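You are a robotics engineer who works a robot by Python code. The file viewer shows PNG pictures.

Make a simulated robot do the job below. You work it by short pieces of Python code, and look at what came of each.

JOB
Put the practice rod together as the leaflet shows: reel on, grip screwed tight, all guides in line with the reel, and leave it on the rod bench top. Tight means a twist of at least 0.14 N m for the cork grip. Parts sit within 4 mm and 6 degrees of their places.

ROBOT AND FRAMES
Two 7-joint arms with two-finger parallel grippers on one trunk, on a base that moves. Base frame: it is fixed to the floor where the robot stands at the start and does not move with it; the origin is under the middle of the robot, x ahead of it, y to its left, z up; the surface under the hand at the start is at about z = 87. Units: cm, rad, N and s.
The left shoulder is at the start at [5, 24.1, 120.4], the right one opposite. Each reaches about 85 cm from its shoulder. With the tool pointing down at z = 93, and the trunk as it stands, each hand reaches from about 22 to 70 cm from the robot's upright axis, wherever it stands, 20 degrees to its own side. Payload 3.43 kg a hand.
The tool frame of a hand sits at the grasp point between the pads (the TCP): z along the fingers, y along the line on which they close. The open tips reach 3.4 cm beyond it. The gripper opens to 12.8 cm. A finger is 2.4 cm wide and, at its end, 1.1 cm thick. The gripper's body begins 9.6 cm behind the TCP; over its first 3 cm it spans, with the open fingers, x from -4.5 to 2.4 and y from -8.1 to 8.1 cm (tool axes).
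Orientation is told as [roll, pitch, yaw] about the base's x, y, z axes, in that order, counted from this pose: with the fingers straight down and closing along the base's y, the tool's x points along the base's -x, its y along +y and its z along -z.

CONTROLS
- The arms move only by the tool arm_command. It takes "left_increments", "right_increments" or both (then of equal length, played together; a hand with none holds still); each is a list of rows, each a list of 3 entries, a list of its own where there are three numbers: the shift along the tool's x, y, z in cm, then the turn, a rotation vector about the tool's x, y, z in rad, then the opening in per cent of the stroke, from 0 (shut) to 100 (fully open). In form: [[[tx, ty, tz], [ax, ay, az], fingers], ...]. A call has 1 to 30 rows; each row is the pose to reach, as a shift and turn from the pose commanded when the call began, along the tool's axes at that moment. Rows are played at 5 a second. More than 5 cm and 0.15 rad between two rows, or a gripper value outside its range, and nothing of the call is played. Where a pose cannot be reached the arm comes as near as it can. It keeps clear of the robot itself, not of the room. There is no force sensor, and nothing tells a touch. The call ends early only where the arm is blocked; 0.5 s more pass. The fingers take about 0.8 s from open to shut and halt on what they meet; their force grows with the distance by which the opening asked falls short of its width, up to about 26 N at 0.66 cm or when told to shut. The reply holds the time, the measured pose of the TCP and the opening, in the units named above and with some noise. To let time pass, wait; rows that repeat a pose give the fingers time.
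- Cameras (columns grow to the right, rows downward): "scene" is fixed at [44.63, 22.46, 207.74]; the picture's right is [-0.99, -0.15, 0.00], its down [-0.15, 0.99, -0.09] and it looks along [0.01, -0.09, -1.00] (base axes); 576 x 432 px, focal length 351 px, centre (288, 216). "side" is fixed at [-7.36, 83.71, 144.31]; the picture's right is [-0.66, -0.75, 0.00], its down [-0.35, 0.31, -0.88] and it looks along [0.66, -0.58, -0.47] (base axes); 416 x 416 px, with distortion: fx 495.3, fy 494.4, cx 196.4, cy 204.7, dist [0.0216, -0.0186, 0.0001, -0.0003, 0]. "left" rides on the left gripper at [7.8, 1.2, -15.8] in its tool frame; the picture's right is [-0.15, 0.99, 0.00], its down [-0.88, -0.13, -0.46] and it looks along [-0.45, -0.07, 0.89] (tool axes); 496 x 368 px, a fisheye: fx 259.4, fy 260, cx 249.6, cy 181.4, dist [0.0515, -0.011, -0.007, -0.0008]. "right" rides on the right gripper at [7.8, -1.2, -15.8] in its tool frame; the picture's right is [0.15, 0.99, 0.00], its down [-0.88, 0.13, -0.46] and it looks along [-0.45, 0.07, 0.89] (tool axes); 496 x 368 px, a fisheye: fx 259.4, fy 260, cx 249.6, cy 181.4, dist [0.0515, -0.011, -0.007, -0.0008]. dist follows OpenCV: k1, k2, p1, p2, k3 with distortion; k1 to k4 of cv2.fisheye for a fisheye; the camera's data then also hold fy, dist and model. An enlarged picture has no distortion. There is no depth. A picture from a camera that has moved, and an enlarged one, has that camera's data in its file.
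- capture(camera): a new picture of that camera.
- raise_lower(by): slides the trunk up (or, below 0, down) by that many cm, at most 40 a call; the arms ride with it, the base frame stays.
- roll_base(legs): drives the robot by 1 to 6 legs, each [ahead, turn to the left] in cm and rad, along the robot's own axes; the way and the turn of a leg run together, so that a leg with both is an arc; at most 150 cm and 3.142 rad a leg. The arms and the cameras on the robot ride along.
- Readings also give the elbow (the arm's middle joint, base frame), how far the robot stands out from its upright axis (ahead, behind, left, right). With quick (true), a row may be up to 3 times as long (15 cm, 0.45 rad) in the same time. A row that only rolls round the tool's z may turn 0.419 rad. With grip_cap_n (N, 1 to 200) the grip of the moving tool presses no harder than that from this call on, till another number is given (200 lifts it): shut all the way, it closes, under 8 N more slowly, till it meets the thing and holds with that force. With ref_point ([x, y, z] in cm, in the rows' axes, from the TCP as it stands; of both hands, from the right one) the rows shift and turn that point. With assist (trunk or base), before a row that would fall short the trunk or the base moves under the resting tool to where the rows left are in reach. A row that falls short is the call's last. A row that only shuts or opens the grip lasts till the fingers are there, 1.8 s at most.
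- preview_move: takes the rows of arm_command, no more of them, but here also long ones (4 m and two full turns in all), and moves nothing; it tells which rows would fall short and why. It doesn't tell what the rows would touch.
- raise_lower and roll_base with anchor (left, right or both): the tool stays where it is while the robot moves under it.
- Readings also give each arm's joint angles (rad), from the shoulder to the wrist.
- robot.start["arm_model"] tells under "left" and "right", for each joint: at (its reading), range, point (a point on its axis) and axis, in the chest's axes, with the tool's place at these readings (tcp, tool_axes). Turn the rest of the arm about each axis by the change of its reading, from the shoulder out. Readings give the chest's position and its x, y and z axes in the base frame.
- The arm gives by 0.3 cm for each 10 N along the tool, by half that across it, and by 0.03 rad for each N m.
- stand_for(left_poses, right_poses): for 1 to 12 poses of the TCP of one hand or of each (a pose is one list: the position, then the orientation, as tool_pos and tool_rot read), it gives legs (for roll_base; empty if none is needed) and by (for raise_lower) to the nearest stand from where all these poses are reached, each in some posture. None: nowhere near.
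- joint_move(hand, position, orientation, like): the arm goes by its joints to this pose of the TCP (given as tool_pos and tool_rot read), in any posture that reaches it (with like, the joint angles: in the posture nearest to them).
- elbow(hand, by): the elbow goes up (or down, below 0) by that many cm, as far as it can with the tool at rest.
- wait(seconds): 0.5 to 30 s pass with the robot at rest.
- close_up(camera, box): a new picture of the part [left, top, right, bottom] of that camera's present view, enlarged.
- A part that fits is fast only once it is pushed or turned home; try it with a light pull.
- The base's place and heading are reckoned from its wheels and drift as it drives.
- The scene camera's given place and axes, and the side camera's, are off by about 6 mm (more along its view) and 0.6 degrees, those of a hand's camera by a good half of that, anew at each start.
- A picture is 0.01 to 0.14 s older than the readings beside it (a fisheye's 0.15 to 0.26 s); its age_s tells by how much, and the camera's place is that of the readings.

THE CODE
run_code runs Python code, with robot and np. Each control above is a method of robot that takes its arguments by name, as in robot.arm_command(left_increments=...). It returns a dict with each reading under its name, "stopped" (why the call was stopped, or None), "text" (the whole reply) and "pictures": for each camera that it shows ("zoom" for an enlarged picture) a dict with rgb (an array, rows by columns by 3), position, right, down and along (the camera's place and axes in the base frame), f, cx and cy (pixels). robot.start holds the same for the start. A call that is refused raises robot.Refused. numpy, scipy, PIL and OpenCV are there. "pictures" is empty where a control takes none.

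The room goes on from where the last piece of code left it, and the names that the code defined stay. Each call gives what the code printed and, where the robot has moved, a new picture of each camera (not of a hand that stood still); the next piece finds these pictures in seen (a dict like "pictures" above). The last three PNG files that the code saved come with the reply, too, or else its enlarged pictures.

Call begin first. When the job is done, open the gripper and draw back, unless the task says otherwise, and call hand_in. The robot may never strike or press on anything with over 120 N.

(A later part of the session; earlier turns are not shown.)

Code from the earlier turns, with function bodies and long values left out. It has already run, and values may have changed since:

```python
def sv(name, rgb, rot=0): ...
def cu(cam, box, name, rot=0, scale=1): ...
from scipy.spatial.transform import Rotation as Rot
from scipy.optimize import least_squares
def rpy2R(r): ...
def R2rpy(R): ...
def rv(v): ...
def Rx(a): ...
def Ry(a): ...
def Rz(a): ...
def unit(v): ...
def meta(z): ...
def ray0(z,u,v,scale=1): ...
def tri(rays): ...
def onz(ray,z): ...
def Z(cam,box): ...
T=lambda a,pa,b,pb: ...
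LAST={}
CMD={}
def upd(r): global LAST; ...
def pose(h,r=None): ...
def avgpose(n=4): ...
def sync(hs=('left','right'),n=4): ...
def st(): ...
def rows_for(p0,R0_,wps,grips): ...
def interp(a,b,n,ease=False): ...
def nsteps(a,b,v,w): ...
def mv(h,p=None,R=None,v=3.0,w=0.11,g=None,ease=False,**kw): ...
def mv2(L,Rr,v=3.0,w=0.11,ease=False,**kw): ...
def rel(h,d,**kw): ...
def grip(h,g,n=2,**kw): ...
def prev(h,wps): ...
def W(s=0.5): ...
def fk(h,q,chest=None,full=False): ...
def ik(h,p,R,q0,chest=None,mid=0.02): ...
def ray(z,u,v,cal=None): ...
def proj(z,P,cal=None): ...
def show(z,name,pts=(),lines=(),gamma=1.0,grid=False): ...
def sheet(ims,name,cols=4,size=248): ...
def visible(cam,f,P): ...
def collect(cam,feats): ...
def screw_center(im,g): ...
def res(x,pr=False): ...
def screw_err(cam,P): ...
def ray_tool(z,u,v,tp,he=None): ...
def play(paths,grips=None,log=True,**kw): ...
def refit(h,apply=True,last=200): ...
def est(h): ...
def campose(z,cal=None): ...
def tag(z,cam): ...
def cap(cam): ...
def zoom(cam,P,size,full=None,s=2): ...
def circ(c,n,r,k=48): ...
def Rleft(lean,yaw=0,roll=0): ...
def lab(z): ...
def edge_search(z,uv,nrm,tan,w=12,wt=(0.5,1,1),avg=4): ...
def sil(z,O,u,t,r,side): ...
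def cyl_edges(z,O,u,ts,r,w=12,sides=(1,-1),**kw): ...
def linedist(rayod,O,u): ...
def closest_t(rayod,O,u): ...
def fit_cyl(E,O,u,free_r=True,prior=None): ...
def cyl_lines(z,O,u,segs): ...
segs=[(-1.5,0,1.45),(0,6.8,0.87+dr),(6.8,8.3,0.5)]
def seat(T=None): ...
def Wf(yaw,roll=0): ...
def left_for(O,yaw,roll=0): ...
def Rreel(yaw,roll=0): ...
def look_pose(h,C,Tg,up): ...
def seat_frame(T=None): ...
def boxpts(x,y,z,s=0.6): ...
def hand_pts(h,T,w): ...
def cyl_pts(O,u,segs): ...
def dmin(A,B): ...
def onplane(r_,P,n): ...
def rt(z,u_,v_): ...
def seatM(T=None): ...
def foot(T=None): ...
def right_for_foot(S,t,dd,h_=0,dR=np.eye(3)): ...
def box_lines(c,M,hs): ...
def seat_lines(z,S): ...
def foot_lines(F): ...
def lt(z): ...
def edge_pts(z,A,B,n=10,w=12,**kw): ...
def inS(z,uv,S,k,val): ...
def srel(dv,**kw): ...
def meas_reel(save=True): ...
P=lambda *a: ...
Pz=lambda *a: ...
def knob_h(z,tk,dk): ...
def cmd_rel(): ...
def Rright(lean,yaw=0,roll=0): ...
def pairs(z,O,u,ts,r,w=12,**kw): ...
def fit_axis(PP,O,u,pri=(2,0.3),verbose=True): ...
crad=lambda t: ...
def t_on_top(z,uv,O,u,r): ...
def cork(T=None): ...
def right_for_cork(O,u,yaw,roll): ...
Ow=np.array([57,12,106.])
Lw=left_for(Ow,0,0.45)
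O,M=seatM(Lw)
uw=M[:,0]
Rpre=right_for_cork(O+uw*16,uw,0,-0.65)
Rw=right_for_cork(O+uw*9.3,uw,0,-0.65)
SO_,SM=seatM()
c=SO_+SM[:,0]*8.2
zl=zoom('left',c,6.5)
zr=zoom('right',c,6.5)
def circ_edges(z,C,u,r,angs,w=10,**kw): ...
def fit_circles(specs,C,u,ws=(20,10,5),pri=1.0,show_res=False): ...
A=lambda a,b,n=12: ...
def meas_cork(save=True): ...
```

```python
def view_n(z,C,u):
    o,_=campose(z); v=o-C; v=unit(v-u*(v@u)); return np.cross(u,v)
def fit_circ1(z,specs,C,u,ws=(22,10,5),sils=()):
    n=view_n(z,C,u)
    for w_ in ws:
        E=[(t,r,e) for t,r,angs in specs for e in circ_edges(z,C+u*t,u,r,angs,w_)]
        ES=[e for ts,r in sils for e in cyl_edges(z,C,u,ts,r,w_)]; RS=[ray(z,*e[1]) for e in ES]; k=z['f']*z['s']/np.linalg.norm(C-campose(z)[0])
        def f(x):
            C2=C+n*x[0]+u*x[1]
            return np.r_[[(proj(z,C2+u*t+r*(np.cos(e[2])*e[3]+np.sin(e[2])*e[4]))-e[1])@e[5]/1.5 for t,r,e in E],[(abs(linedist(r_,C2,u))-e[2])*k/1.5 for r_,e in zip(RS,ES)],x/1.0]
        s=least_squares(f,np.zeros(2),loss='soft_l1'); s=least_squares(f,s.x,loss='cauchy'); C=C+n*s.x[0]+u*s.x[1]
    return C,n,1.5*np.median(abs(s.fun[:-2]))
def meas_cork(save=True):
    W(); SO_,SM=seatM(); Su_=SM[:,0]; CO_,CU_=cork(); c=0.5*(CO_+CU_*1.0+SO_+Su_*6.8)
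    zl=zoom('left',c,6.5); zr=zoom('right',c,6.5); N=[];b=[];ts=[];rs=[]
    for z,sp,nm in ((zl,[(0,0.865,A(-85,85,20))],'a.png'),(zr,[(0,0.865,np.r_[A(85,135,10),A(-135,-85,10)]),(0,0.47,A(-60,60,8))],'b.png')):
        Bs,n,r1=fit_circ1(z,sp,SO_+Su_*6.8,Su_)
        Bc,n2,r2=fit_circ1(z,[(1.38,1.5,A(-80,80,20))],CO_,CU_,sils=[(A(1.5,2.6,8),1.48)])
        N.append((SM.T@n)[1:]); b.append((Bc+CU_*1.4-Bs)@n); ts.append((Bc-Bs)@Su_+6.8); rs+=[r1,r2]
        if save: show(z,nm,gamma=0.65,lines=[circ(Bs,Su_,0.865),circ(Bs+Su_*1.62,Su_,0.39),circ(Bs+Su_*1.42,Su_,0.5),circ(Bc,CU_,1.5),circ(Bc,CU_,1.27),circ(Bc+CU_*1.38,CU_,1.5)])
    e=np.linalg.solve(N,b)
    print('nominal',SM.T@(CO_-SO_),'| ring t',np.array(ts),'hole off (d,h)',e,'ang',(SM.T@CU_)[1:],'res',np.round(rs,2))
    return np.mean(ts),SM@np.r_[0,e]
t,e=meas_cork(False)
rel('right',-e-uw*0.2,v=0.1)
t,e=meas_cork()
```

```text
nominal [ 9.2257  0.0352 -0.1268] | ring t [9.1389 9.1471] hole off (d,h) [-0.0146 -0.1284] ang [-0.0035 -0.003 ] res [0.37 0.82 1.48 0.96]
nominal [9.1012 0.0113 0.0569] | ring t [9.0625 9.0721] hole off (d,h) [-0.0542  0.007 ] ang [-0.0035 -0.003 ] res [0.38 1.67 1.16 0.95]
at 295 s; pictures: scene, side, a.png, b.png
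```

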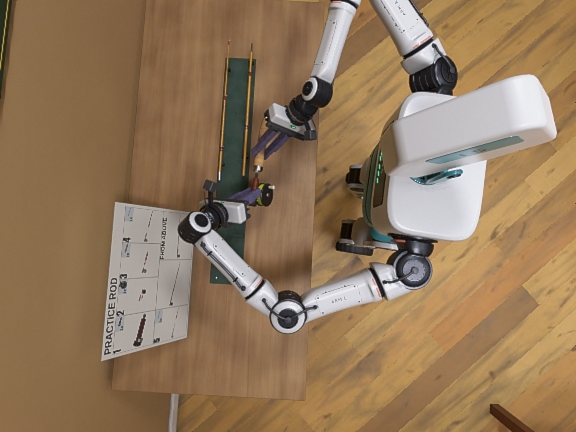

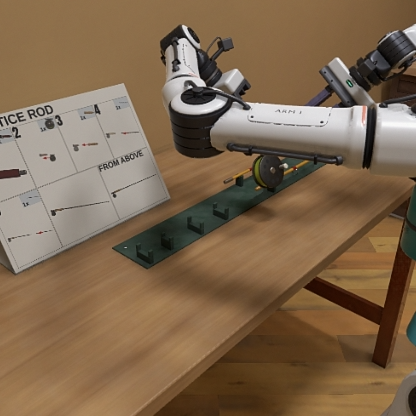

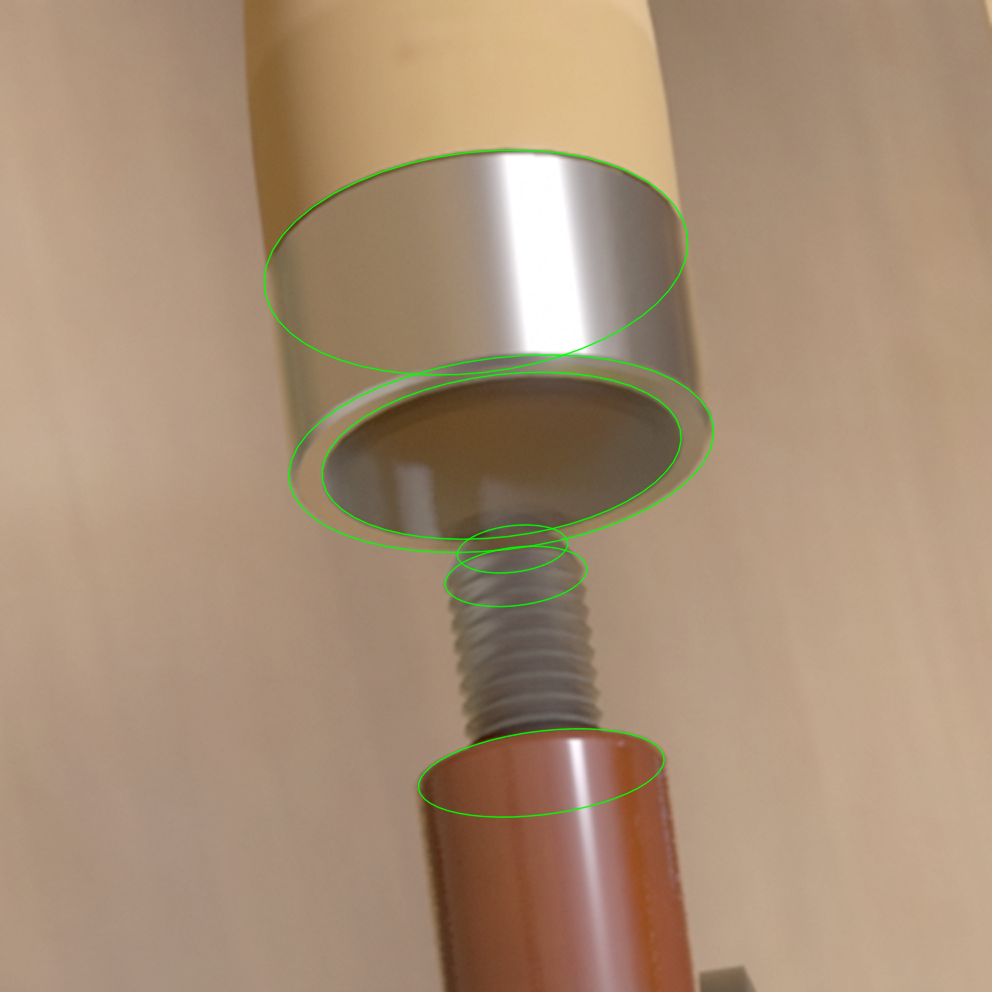

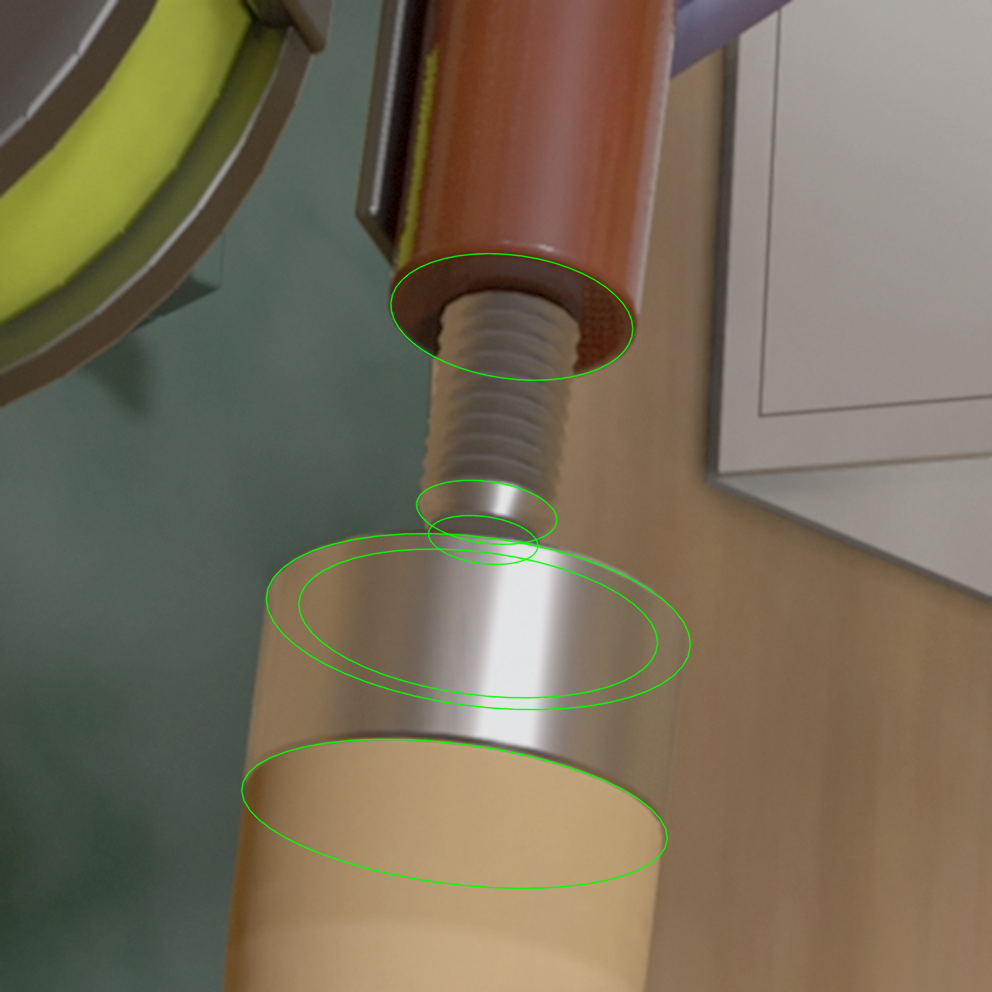

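```python
def track_cork(save=False,name='a.png'):
    "cork's ring in the seat frame, by the left camera alone"
    W(); SO_,SM=seatM(); CO_,CU_=cork()
    g=SO_+SM[:,0]*TR[0] if abs((CO_-SO_)@SM[:,0]-TR[0])<0.25 else SO_+SM[:,0]*((CO_-SO_)@SM[:,0])
    z=zoom('left',g+SM[:,0]*0.8,6.5)
    Bc,n,r=fit_circ1(z,[(1.38,1.5,A(-70,70,24))],g,SM[:,0],ws=(40,16,6),sils=[(A(1.5,2.6,8),1.48)])
    v=SM.T@(Bc-SO_); TR[0]=v[0]
    if save: show(z,name,gamma=0.65,lines=[circ(Bc,SM[:,0],1.5),circ(Bc+SM[:,0]*1.38,SM[:,0],1.5)])
    return v[0],v[2],r
def cmd_cork():
    S=seatM(CMD['left']); return S[1].T@(cork(CMD['right'])[0]-S[0])
TR=[9.06]
rel('right',-e*0.7-uw*0.9,v=0.3); t,e=meas_cork(False)
rel('right',-e*0.5-uw*0.8,v=0.3)
a=track_cork(); offc=cmd_cork()[0]-a[0]; print(a,cmd_cork())
for i in range(8):
    rel('right',-uw*0.15,v=0.06,log=False); a=track_cork(True); lag=a[0]-(cmd_cork()[0]-offc); print('t %.3f h %.3f res %.2f lag %.3f'%(*a,lag))
    if lag>0.15: break
```

```text
nominal [8.1664 0.006  0.0351] | ring t [8.1391 8.1062] hole off (d,h) [-0.0781  0.0637] ang [-0.0018 -0.0031] res [0.33 1.09 0.93 1.01]
(np.float64(7.22522459596947), np.float64(-0.05331502677641087), np.float64(1.4107072245510974)) [7.3845 0.1328 0.0281]
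t 7.011 h 0.035 res 1.31 lag -0.064
t 6.908 h 0.045 res 1.13 lag -0.017
t 6.731 h -0.017 res 1.38 lag -0.045
t 6.619 h 0.050 res 1.37 lag -0.006
t 6.497 h 0.052 res 1.26 lag 0.022
t 6.274 h 0.048 res 1.31 lag -0.051
t 6.165 h 0.040 res 1.47 lag -0.010
t 5.944 h -0.013 res 1.17 lag -0.082
at 309 s; pictures: scene, right, side, a.png
```

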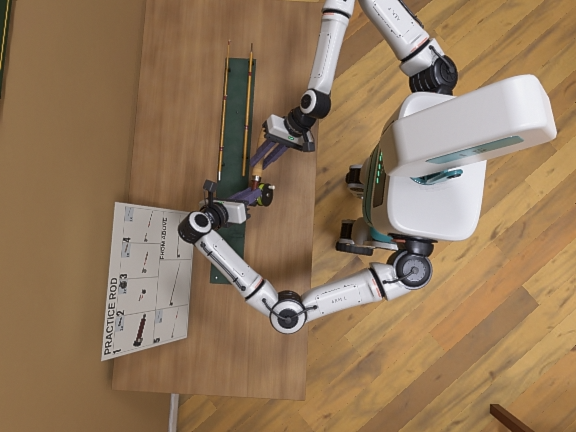

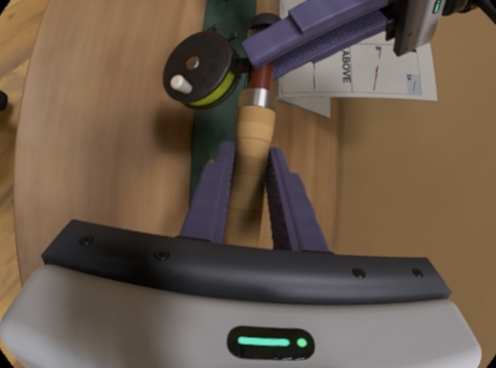

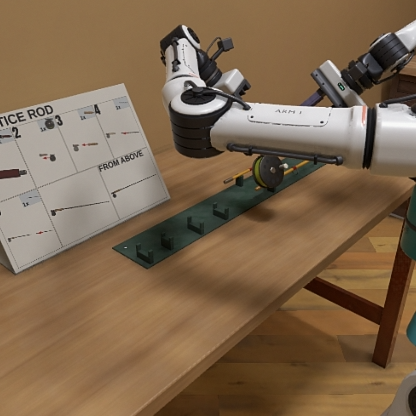

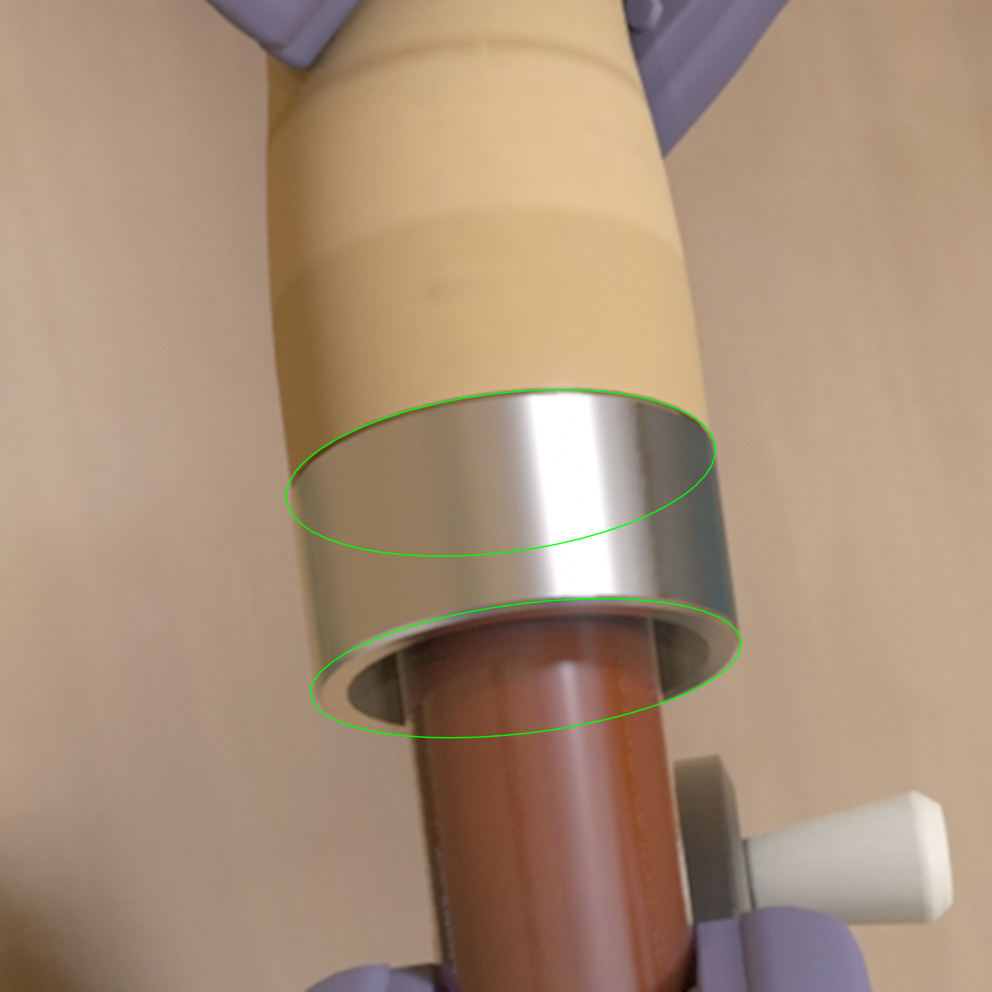

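```python
for i in range(7):
    rel('right',-uw*0.1,v=0.05,log=False); a=track_cork(True); lag=a[0]-(cmd_cork()[0]-offc); print('t %.3f h %.3f res %.2f lag %.3f'%(*a,lag))
    if lag>0.1: break
z=zoom('right',seatM()[0]+uw*5.5,7); show(z,'b.png',gamma=0.7);
```

```text
t 5.945 h -0.016 res 1.37 lag 0.020
t 5.945 h -0.014 res 1.32 lag 0.119
at 311 s; pictures: scene, side, a.png, b.png
```

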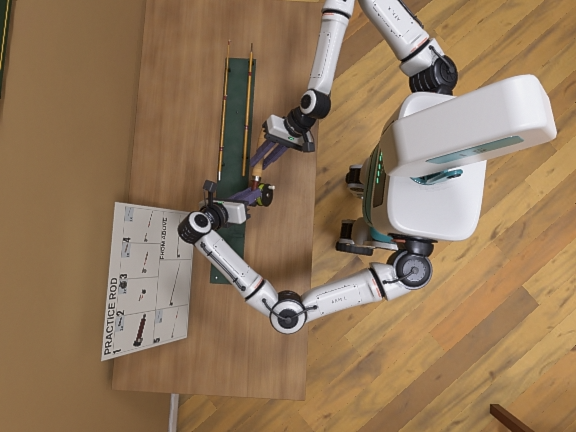

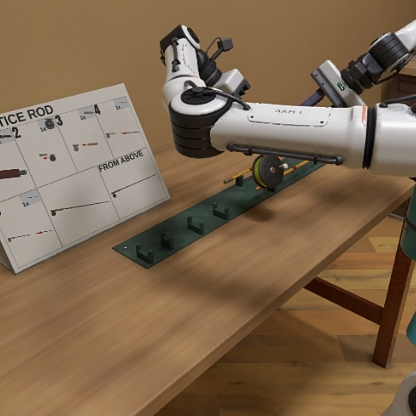

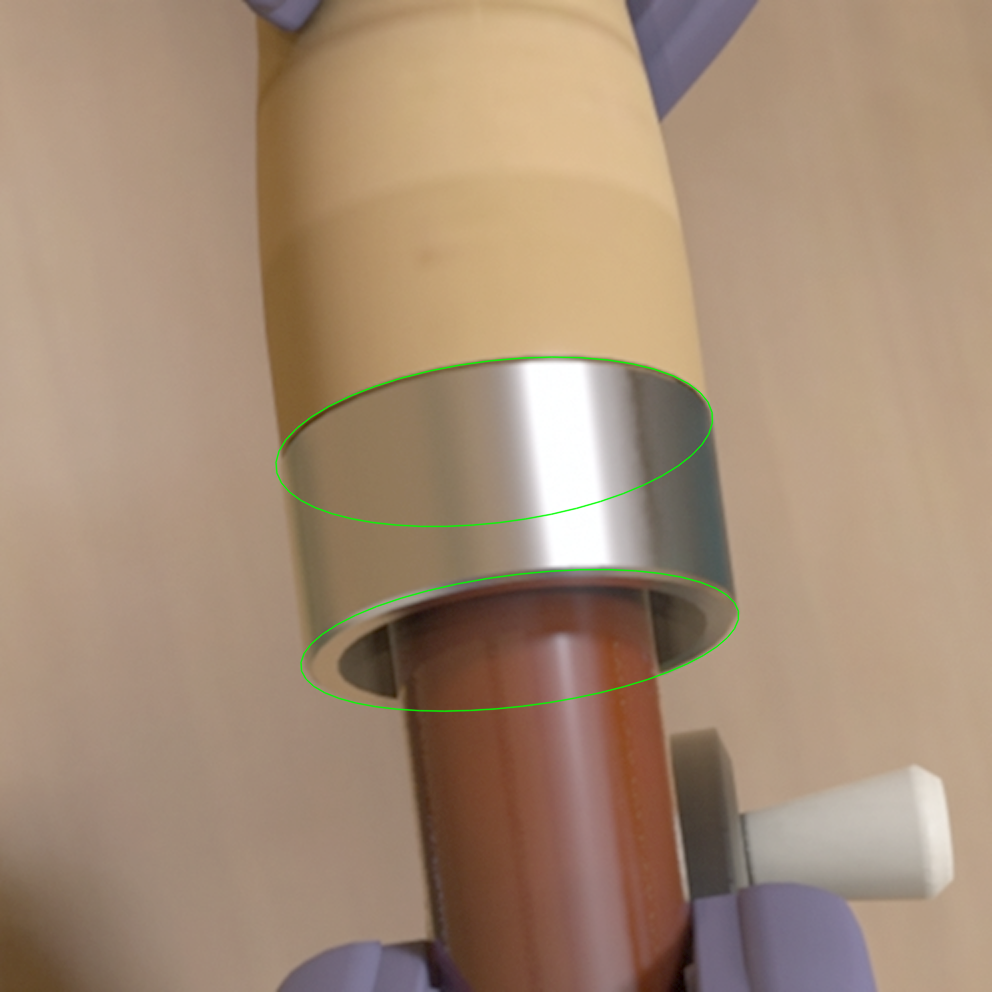

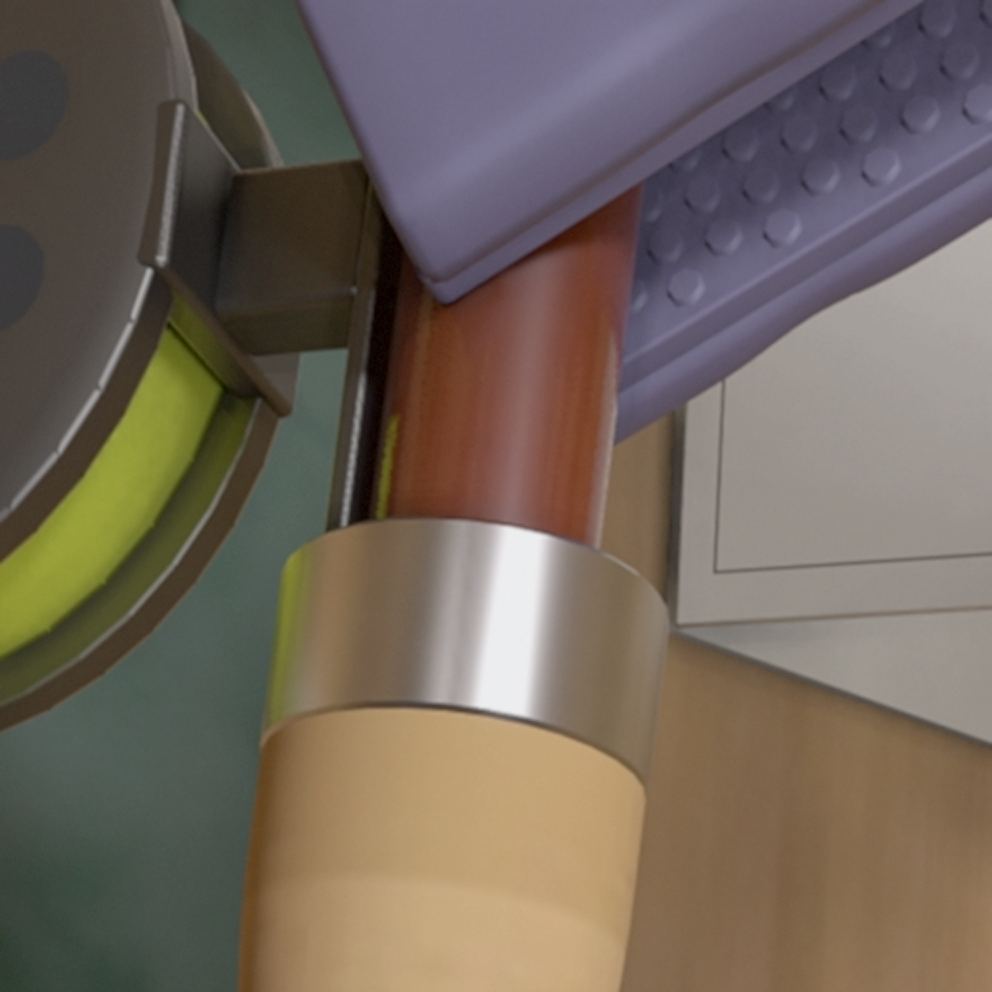

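```python
def arc(T,P,a,ang,n,feed=0):
    return [(P+rv(a*ang*i/n)@(T[0]-P)+a*feed*i/n,rv(a*ang*i/n)@T[1]) for i in range(1,n+1)]
def turn(angR,angL=0,feed=0,w=0.09,**kw):
    "turn cork by angR and seat by angL about the axis (positive = tightening sense for the cork)"
    O,M=seatM(CMD['left']); a=-M[:,0]; n=int(np.ceil(max(abs(angR),abs(angL))/w)); paths={}
    Pc=cork(CMD['right'])[0]
    if angR or feed: paths['right']=arc(CMD['right'],Pc,a,angR,n,feed)
    if angL: paths['left']=arc(CMD['left'],O,a,angL,n)
    return play(paths,log=False,**kw)
def rep():
    a=track_cork(True); lag=a[0]-(cmd_cork()[0]-offc); print('total %.2f  t %.3f h %.3f res %.2f lag %.3f'%(TOT[0],*a,lag)); return a[0],lag
TOT=[0]
O,M=seatM(CMD['left'])
prev('right',arc(CMD['right'],cork(CMD['right'])[0],-M[:,0],1.2,6)); prev('left',arc(CMD['left'],O,-M[:,0],-0.8,4))
for i in range(2):
    turn(0.6,0,0.01); TOT[0]+=0.6; rep()
st()
```

```text
every row is in reach
every row is in reach
total 0.60  t 5.930 h -0.013 res 1.28 lag 0.115
total 1.20  t 5.918 h -0.010 res 1.16 lag 0.113
left [ 57.93  10.55 107.81] [0.513 0.461 1.807] w 1.64 err [-0.0409  0.047  -0.0075] rot [ 0.0014  0.0052 -0.0099] 
    q [ 1.513  0.557 -1.339  1.232  2.14  -1.709  2.454] elb [ 42.82  38.65 121.18]
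right [ 57.9   -0.69 107.65] [-0.611  0.435 -1.868] w 2.48 err [ 0.0593 -0.1414  0.104 ] rot [ 0.0012 -0.0042 -0.0042] 
    q [ 1.696  0.293 -1.721  1.054 -0.675  1.532 -0.696] elb [ 44.96 -31.27 126.14]
t 315.9 chest [10.17, 0.02, 122.49]
at 316 s; pictures: scene, right, side, a.png
```

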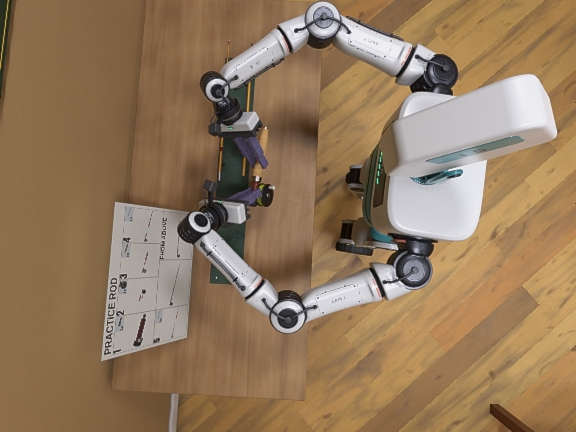

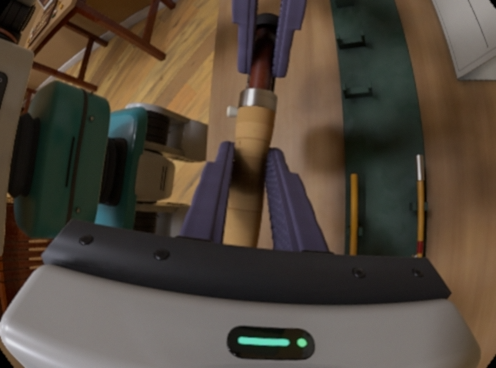

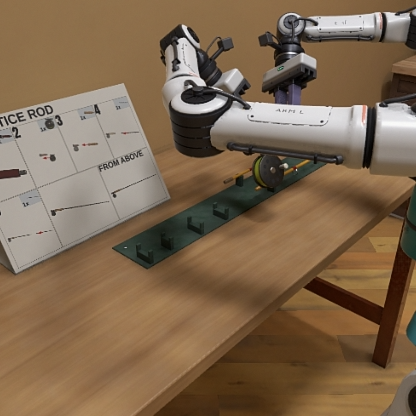

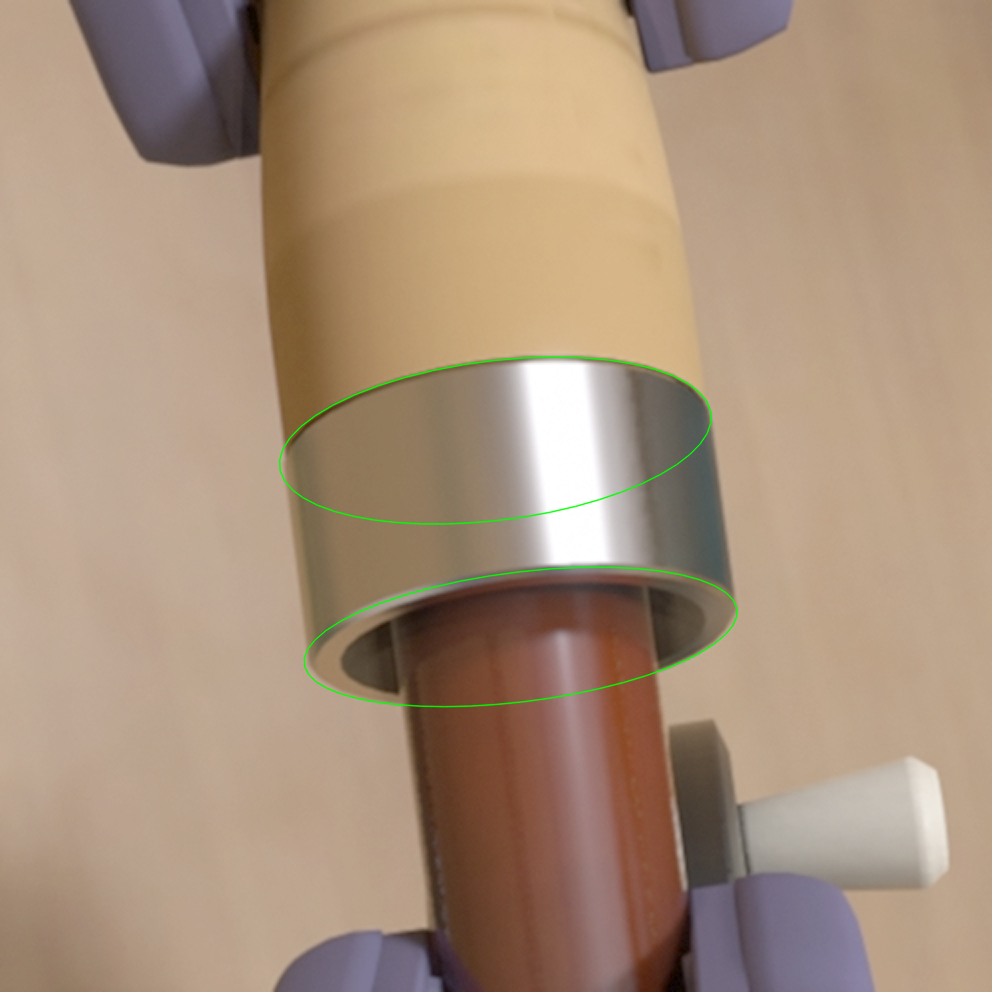

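```python
turn(0,-0.8,0); TOT[0]+=0.8; rep()
rel('right',uw*0.3,v=0.1,log=False); rep()
rel('right',-uw*0.15,v=0.1,log=False); rep(); st()
```

```text
total 2.00  t 5.896 h 0.013 res 0.78 lag 0.091
total 2.00  t 5.900 h 0.010 res 1.01 lag -0.205
total 2.00  t 5.897 h 0.013 res 0.87 lag -0.058
left [ 56.22  10.52 107.89] [-0.392  0.486  1.371] w 1.64 err [-0.1536  0.0126 -0.0727] rot [ 0.0031  0.0055 -0.0106] 
    q [ 1.477  0.937 -1.293  2.066  1.567 -1.162  2.604] elb [ 34.93  48.01 120.97]
right [ 57.76  -0.74 107.58] [-0.611  0.436 -1.868] w 2.48 err [-0.0804 -0.0414  0.0334] rot [ 0.0022 -0.0045 -0.0042] 
    q [ 1.696  0.295 -1.719  1.054 -0.675  1.534 -0.698] elb [ 44.81 -31.45 125.97]
t 320.7 chest [10.17, 0.02, 122.49]
at 321 s; pictures: scene, left, side, a.png
```

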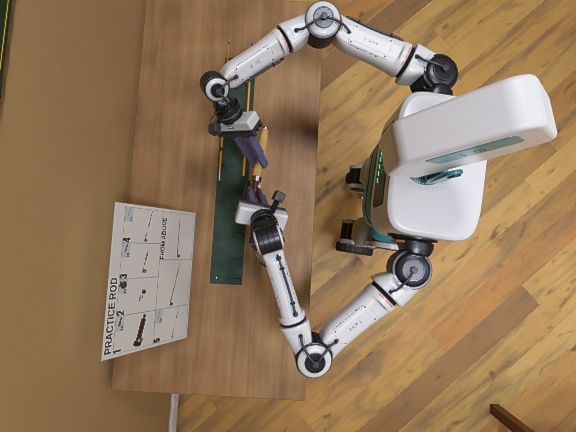

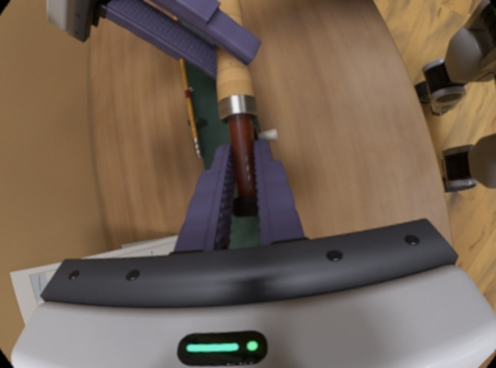

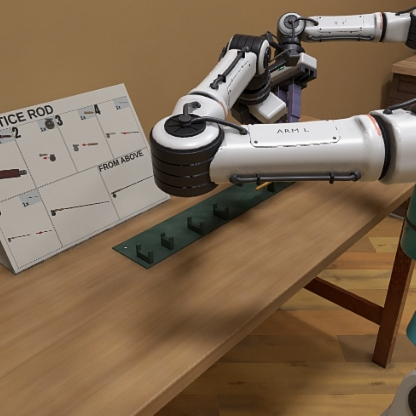

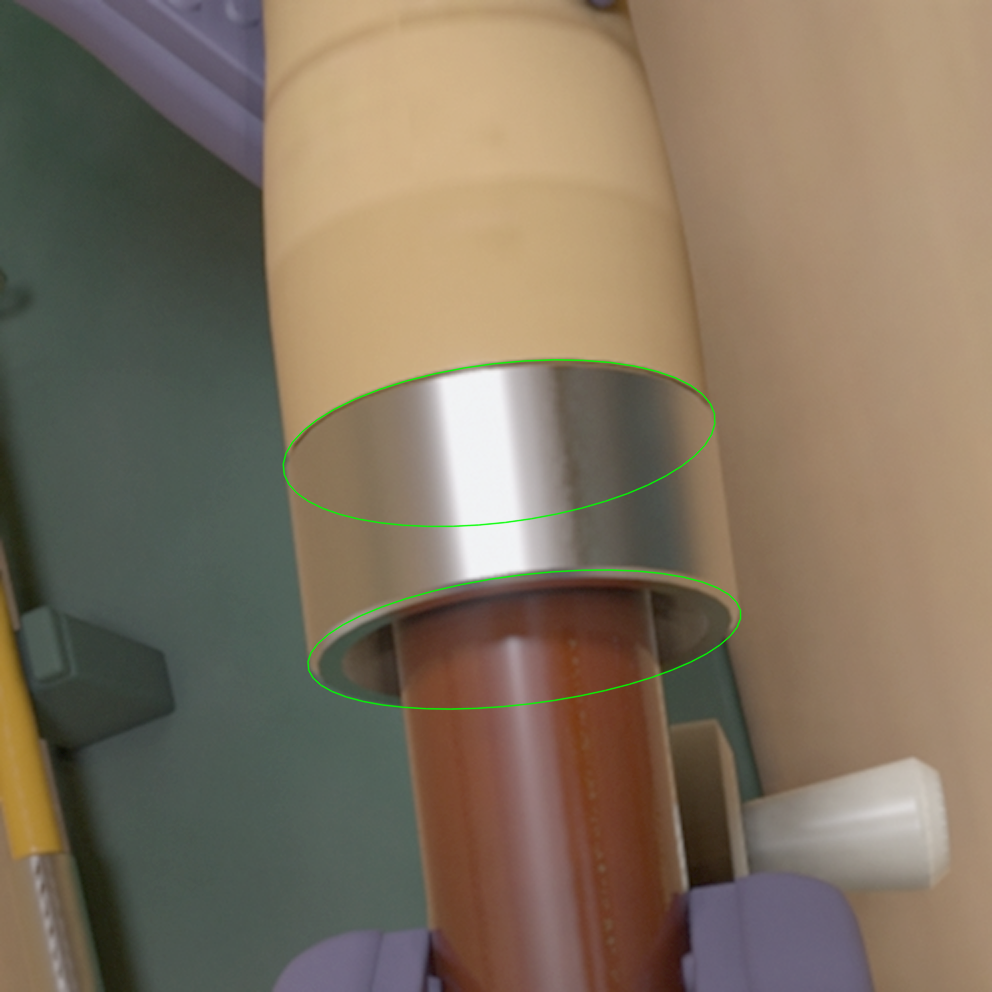

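```python
grip('right',38,log=False); rep()
mv('right',CMD['right'][0]-CMD['right'][1][:,2]*7,v=1.5)
Lw=left_for([56,14,107],0,0.1); mv('left',*Lw,v=1,w=0.07); W(); refit('left'); refit('right')
def coax(O,u,t,ang):
    zt=-u; xt=unit(np.array([0,0,1.])-zt*zt[2]); R=np.array([xt,np.cross(zt,xt),zt]).T
    return O+u*t,rv(zt*ang)@R
O,M=seatM(CMD['left']); uw=M[:,0]
q=LAST['right_joint angles']
for t_,ang in ((28,0),(16.8,0),(16.8,-1.5),(16.8,-2.5),(16.8,1.5)):
    q,e,m=ik('right',*coax(O,uw,t_,ang),q); pts=fk('right',q,full=True)[2]; print(t_,ang,q.round(2),round(e,2),round(m,2),pts[3].round(0),pts[5].round(0))
st()
```

```text
total 2.00  t 5.897 h 0.009 res 1.00 lag -0.058
refit left 18 [-0.     -0.0002  0.0001  0.0071  0.0058 -0.0073] 0.8377289734277221
refit right 33 [-0.      0.0001  0.0004  0.0186 -0.0018  0.0069] 0.9074292240633947
28 0 [ 0.65  0.95 -0.75  1.6  -0.49  1.13 -1.55] 0.0 0.87 [ 28. -49. 108.] [ 56. -38. 107.]
16.8 0 [ 0.67  0.71 -0.78  1.69 -0.75  0.92 -1.38] 0.0 0.82 [ 31. -43. 104.] [ 56. -26. 107.]
16.8 -1.5 [ 0.43  0.38 -0.3   1.69 -1.21  1.25 -2.63] 0.0 0.37 [ 29. -35.  97.] [ 56. -26. 107.]
16.8 -2.5 [ 0.44  0.36 -0.26  2.04 -1.57  1.22 -3.  ] 9.96 0.0 [ 29. -35.  96.] [ 50. -24. 116.]
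16.8 1.5 [ 2.01  0.74 -2.17  1.76 -2.86 -0.66 -3.  ] 17.48 0.0 [ 37. -44. 131.] [ 57. -23. 122.]
left [ 56.36  12.49 109.11] [0.116 0.517 1.627] w 1.64 err [ 0.0691 -0.0253  0.0742] rot [ 0.0001  0.0009 -0.0014] 
    q [ 1.545  0.806 -1.299  1.672  1.981 -1.475  2.494] elb [ 38.08  45.51 121.95]
right [ 61.16  -4.12 112.8 ] [-0.613  0.437 -1.86 ] w 4.82 err [0.1324 0.0471 0.0561] rot [ 0.0037 -0.0032  0.0043] 
    q [ 1.775  0.234 -1.73   0.78  -0.621  1.754 -0.792] elb [ 44.94 -29.18 127.91]
t 325.9 chest [10.18, -0.04, 122.04]
at 326 s; pictures: scene, right, left, side, a.png
```

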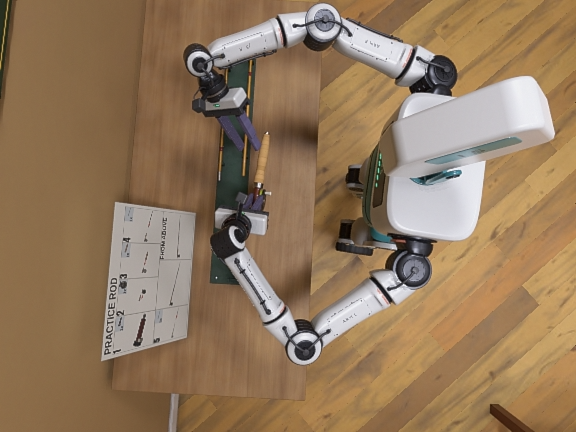

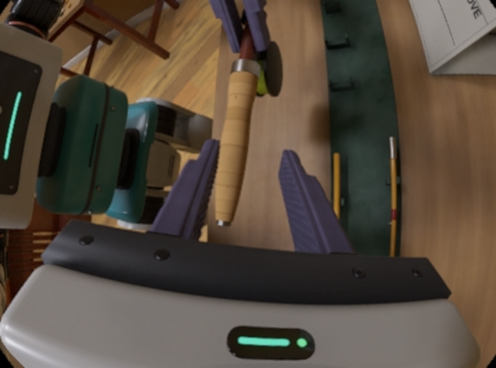

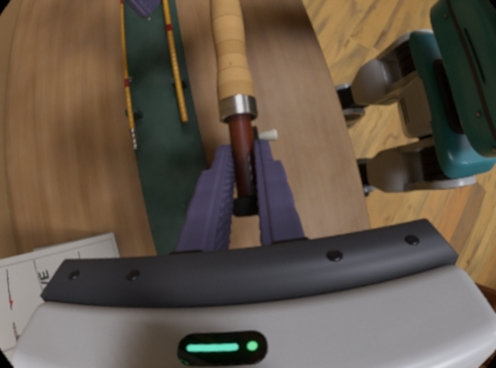

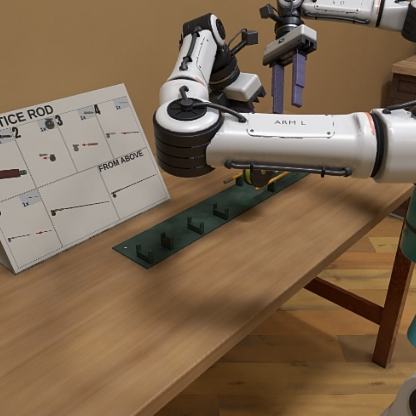

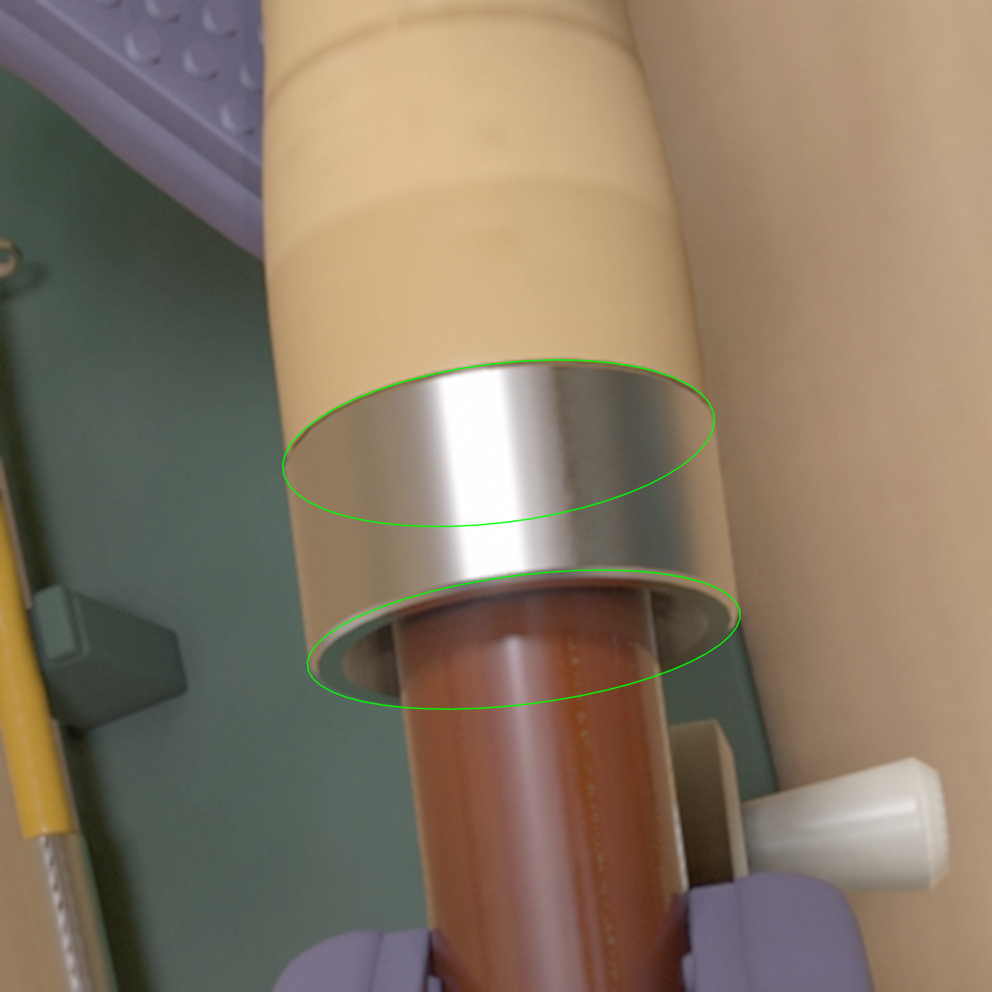

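```python
def asm_pts(T=None,L=22.5):
    O,M=seatM(T); return np.vstack([cyl_pts(O,M[:,0],[(-1.5,22.4,1.5),(22.4,max(22.5,L),0.5)]),cyl_pts(O+M@[3.1,6,0],M[:,2],[(-1.3,3.2,3.6)])])
def check_path(h,wps,w,P):
    a=CMD[h]; out=[]
    for b in wps:
        out.append(round(min(dmin(P,hand_pts(h,T_,w)) for T_ in interp(a,b,8)),1)); a=b
    print('clearance',out)
w1=(CMD['right'][0]+[-2,-14,0],Rright(0.8,0,0)); w2=coax(O,uw,28,0)
check_path('right',[w1,w2],4.8,asm_pts()); prev('right',[w1,w2])
mv('right',*w1); mv('right',*w2,v=2); W(); st()
SO_,SM=seatM(); k1=zoom('right',SO_+uw*19,11)
mv('right',*coax(O,uw,28,1.5)); W(); st(); SO_,SM=seatM(); k2=zoom('right',SO_+uw*19,11)
CO_,CU_=SO_+SM[:,0]*5.9,SM[:,0]
for w_ in (20,8):
    PP=pairs(k1,CO_,CU_,np.arange(6,15.3,0.4),crad,w_)+pairs(k2,CO_,CU_,np.arange(6,15.3,0.4),crad,w_)
    CO_,CU_=fit_axis(PP,CO_,CU_,pri=(1,0.01))
print(SM.T@(CO_+CU_*10-SO_),SM.T@CU_)
for z,n in ((k1,'a.png'),(k2,'b.png')): show(z,n,gamma=0.8,lines=[[sil(z,CO_,CU_,t,crad(t),sd) for t in np.arange(1.4,16,0.3)] for sd in (1,-1)]+[circ(CO_+CU_*16.45,CU_,0.68)])
```

```text
clearance [1.8, 2.4]
every row is in reach
left [ 56.29  12.5  109.05] [0.117 0.519 1.626] w 1.64 err [-0.0009 -0.0153  0.0142] rot [-0.0019  0.0017 -0.0029] 
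    q [ 1.546  0.805 -1.299  1.67   1.984 -1.478  2.496] elb [ 38.01  44.91 121.96]
right [ 56.   -14.03 107.08] [2.549 1.568 0.971] w 4.82 err [ 0.0846 -0.0361  0.01  ] rot [ 0.0051 -0.0016 -0.0039] 
    q [ 1.141  1.08  -1.461  1.597 -0.056  1.054 -1.876] elb [ 29.95 -50.53 115.44]
t 330.0 chest [10.04, -0.08, 121.76]
left [ 56.3   12.51 109.05] [0.117 0.519 1.626] w 1.64 err [ 0.0091 -0.0053  0.0142] rot [-0.0019  0.0017 -0.0029] 
    q [ 1.541  0.806 -1.3    1.672  1.981 -1.473  2.492] elb [ 38.09  45.21 121.87]
right [ 56.03 -14.01 107.13] [-1.566  0.068  3.139] w 4.82 err [ 0.1146 -0.0161  0.06  ] rot [-0.002   0.0028  0.0004] 
    q [ 1.354  1.073 -1.751  1.592  0.096  1.059 -0.492] elb [ 31.12 -50.45 118.31]
t 333.6 chest [10.07, 0.12, 122.17]
axis fit n 48 med res 0.0102 [ 56.0669   8.0993 106.7361] [-0.0087 -0.9999  0.0105]
axis fit n 48 med res 0.0059 [ 56.0453   8.0999 106.7727] [-0.0047 -1.      0.0042]
[15.8997  0.2446 -0.1111] [ 1.      0.0004 -0.0015]
at 334 s; pictures: scene, right, side, a.png, b.png
```

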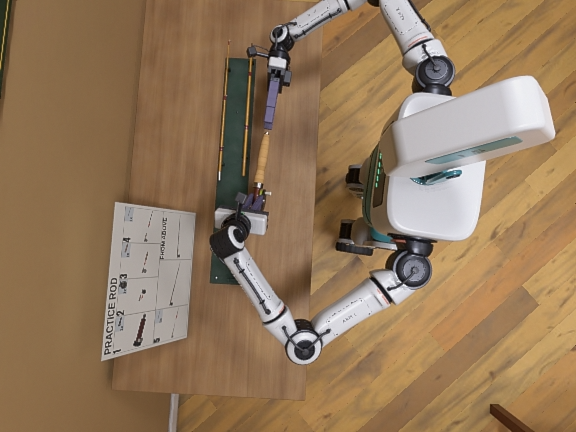

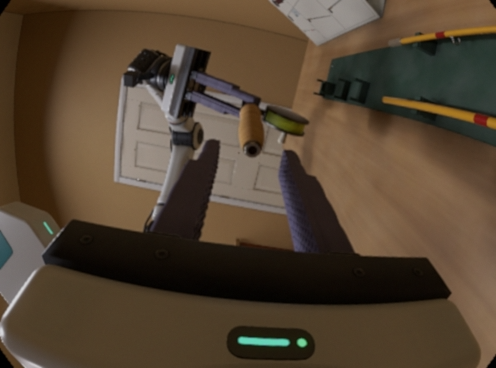

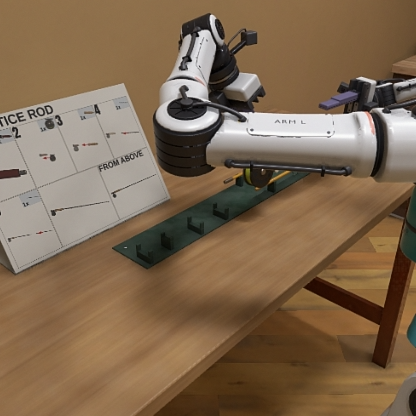

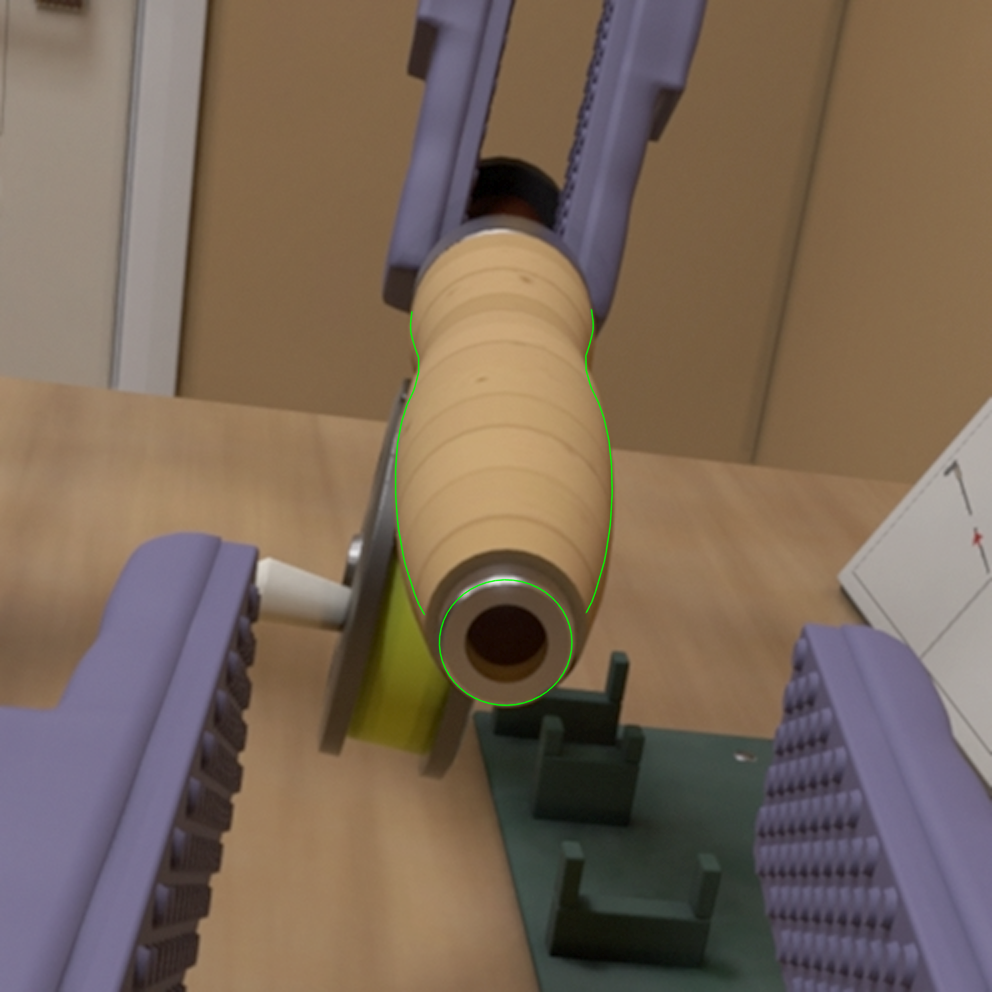

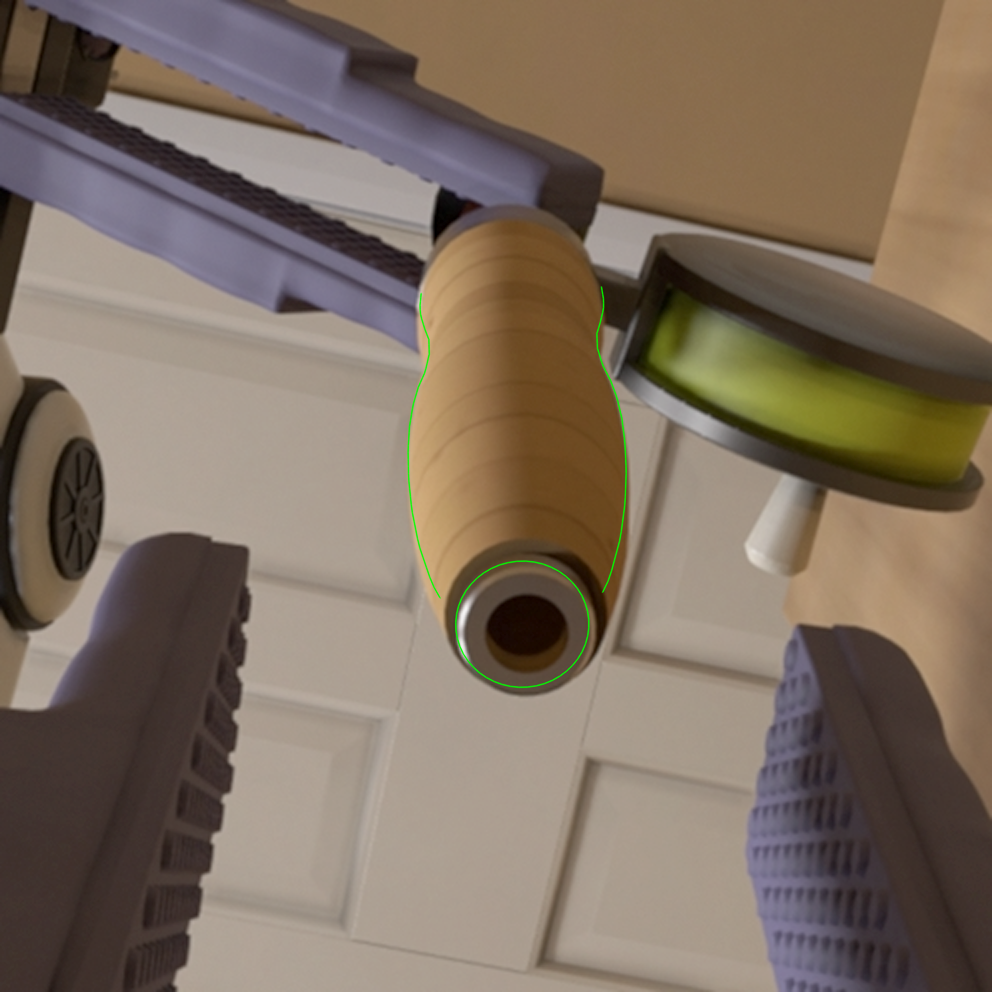

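```python
CA=(CO_.copy(),CU_.copy())
def cx(t,ang): return coax(CA[0],CA[1],t,ang)
def roll_to(ang,t,w=0.3,**kw):
    a0=ANG[0]; n=max(1,int(np.ceil(abs(ang-a0)/w))); t0=ANG[1]
    r=play({'right':[cx(t0+(t-t0)*i/n,a0+(ang-a0)*i/n) for i in range(1,n+1)]},log=False,**kw); ANG[:]=[ang,t]; return r
def track2(save=False):
    W(); SO_,SM=seatM(); g=SO_+SM[:,0]*TR[0]
    z=zoom('left',SO_+SM[:,0]*6.4,6.5)
    Bc,n,r=fit_circ1(z,[(1.38,1.5,A(-70,70,24))],g,SM[:,0],ws=(30,12,6),sils=[(A(1.5,2.6,8),1.48)])
    v=SM.T@(Bc-SO_); TR[0]=v[0]
    if save: show(z,'a.png',gamma=0.65,lines=[circ(Bc,SM[:,0],1.5),circ(Bc+SM[:,0]*1.38,SM[:,0],1.5)])
    eL=Rot.from_matrix(pose('left')[1]@CMD['left'][1].T).as_rotvec(); eR=Rot.from_matrix(pose('right')[1]@CMD['right'][1].T).as_rotvec()
    print('ang %.2f tot %.2f t %.3f h %.3f'%(ANG[0],TOT[0],v[0],v[2]),'Lrot',eL.round(4),'Rtwist %.4f'%eR[1],'w',LAST['right_grip_width'],'q7 %.2f'%LAST['right_joint angles'][6],'elb',LAST['right_elbow'])
    return v[0],z
mv('right',*cx(22,1.5)); ANG=[1.5,22]; roll_to(-0.5,22,w=0.2)
mv('right',*cx(10.9,-0.5),v=1.2,g=34); ANG[:]=[-0.5,10.9]; track2()
grip('right',0,grip_cap_n=8,log=False); track2()
for a in (0.8,2.1,3.4,4.4):
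    d_=a-ANG[0]; roll_to(a,ANG[1]-d_*0.15/6.283,w=0.14); TOT[0]+=d_; track2(True)
```

```text
ang -0.50 tot 2.00 t 5.893 h -0.009 Lrot [-0.0019  0.0017 -0.0029] Rtwist 0.0032 w 4.33 q7 -2.29 elb [34.18, -46.6, 111.98]
ang -0.50 tot 2.00 t 5.892 h -0.007 Lrot [-0.0021  0.0043 -0.0034] Rtwist 0.0032 w 2.66 q7 -2.29 elb [34.11, -46.69, 112.12]
ang 0.80 tot 3.30 t 5.861 h 0.001 Lrot [-0.005   0.0024 -0.0034] Rtwist -0.0032 w 2.66 q7 -1.20 elb [35.7, -46.88, 116.19]
ang 2.10 tot 4.60 t 5.830 h 0.002 Lrot [ 0.001   0.0027 -0.0024] Rtwist 0.0018 w 2.66 q7 -0.13 elb [37.25, -45.84, 120.14]
ang 3.40 tot 5.90 t 5.800 h 0.001 Lrot [ 0.0011  0.0019 -0.0039] Rtwist -0.0046 w 2.66 q7 1.04 elb [38.3, -44.28, 123.14]
ang 4.40 tot 6.90 t 5.777 h -0.001 Lrot [-0.0019  0.0017 -0.0009] Rtwist -0.0046 w 2.66 q7 2.04 elb [38.31, -44.61, 123.08]
at 353 s; pictures: scene, right, side, a.png
```

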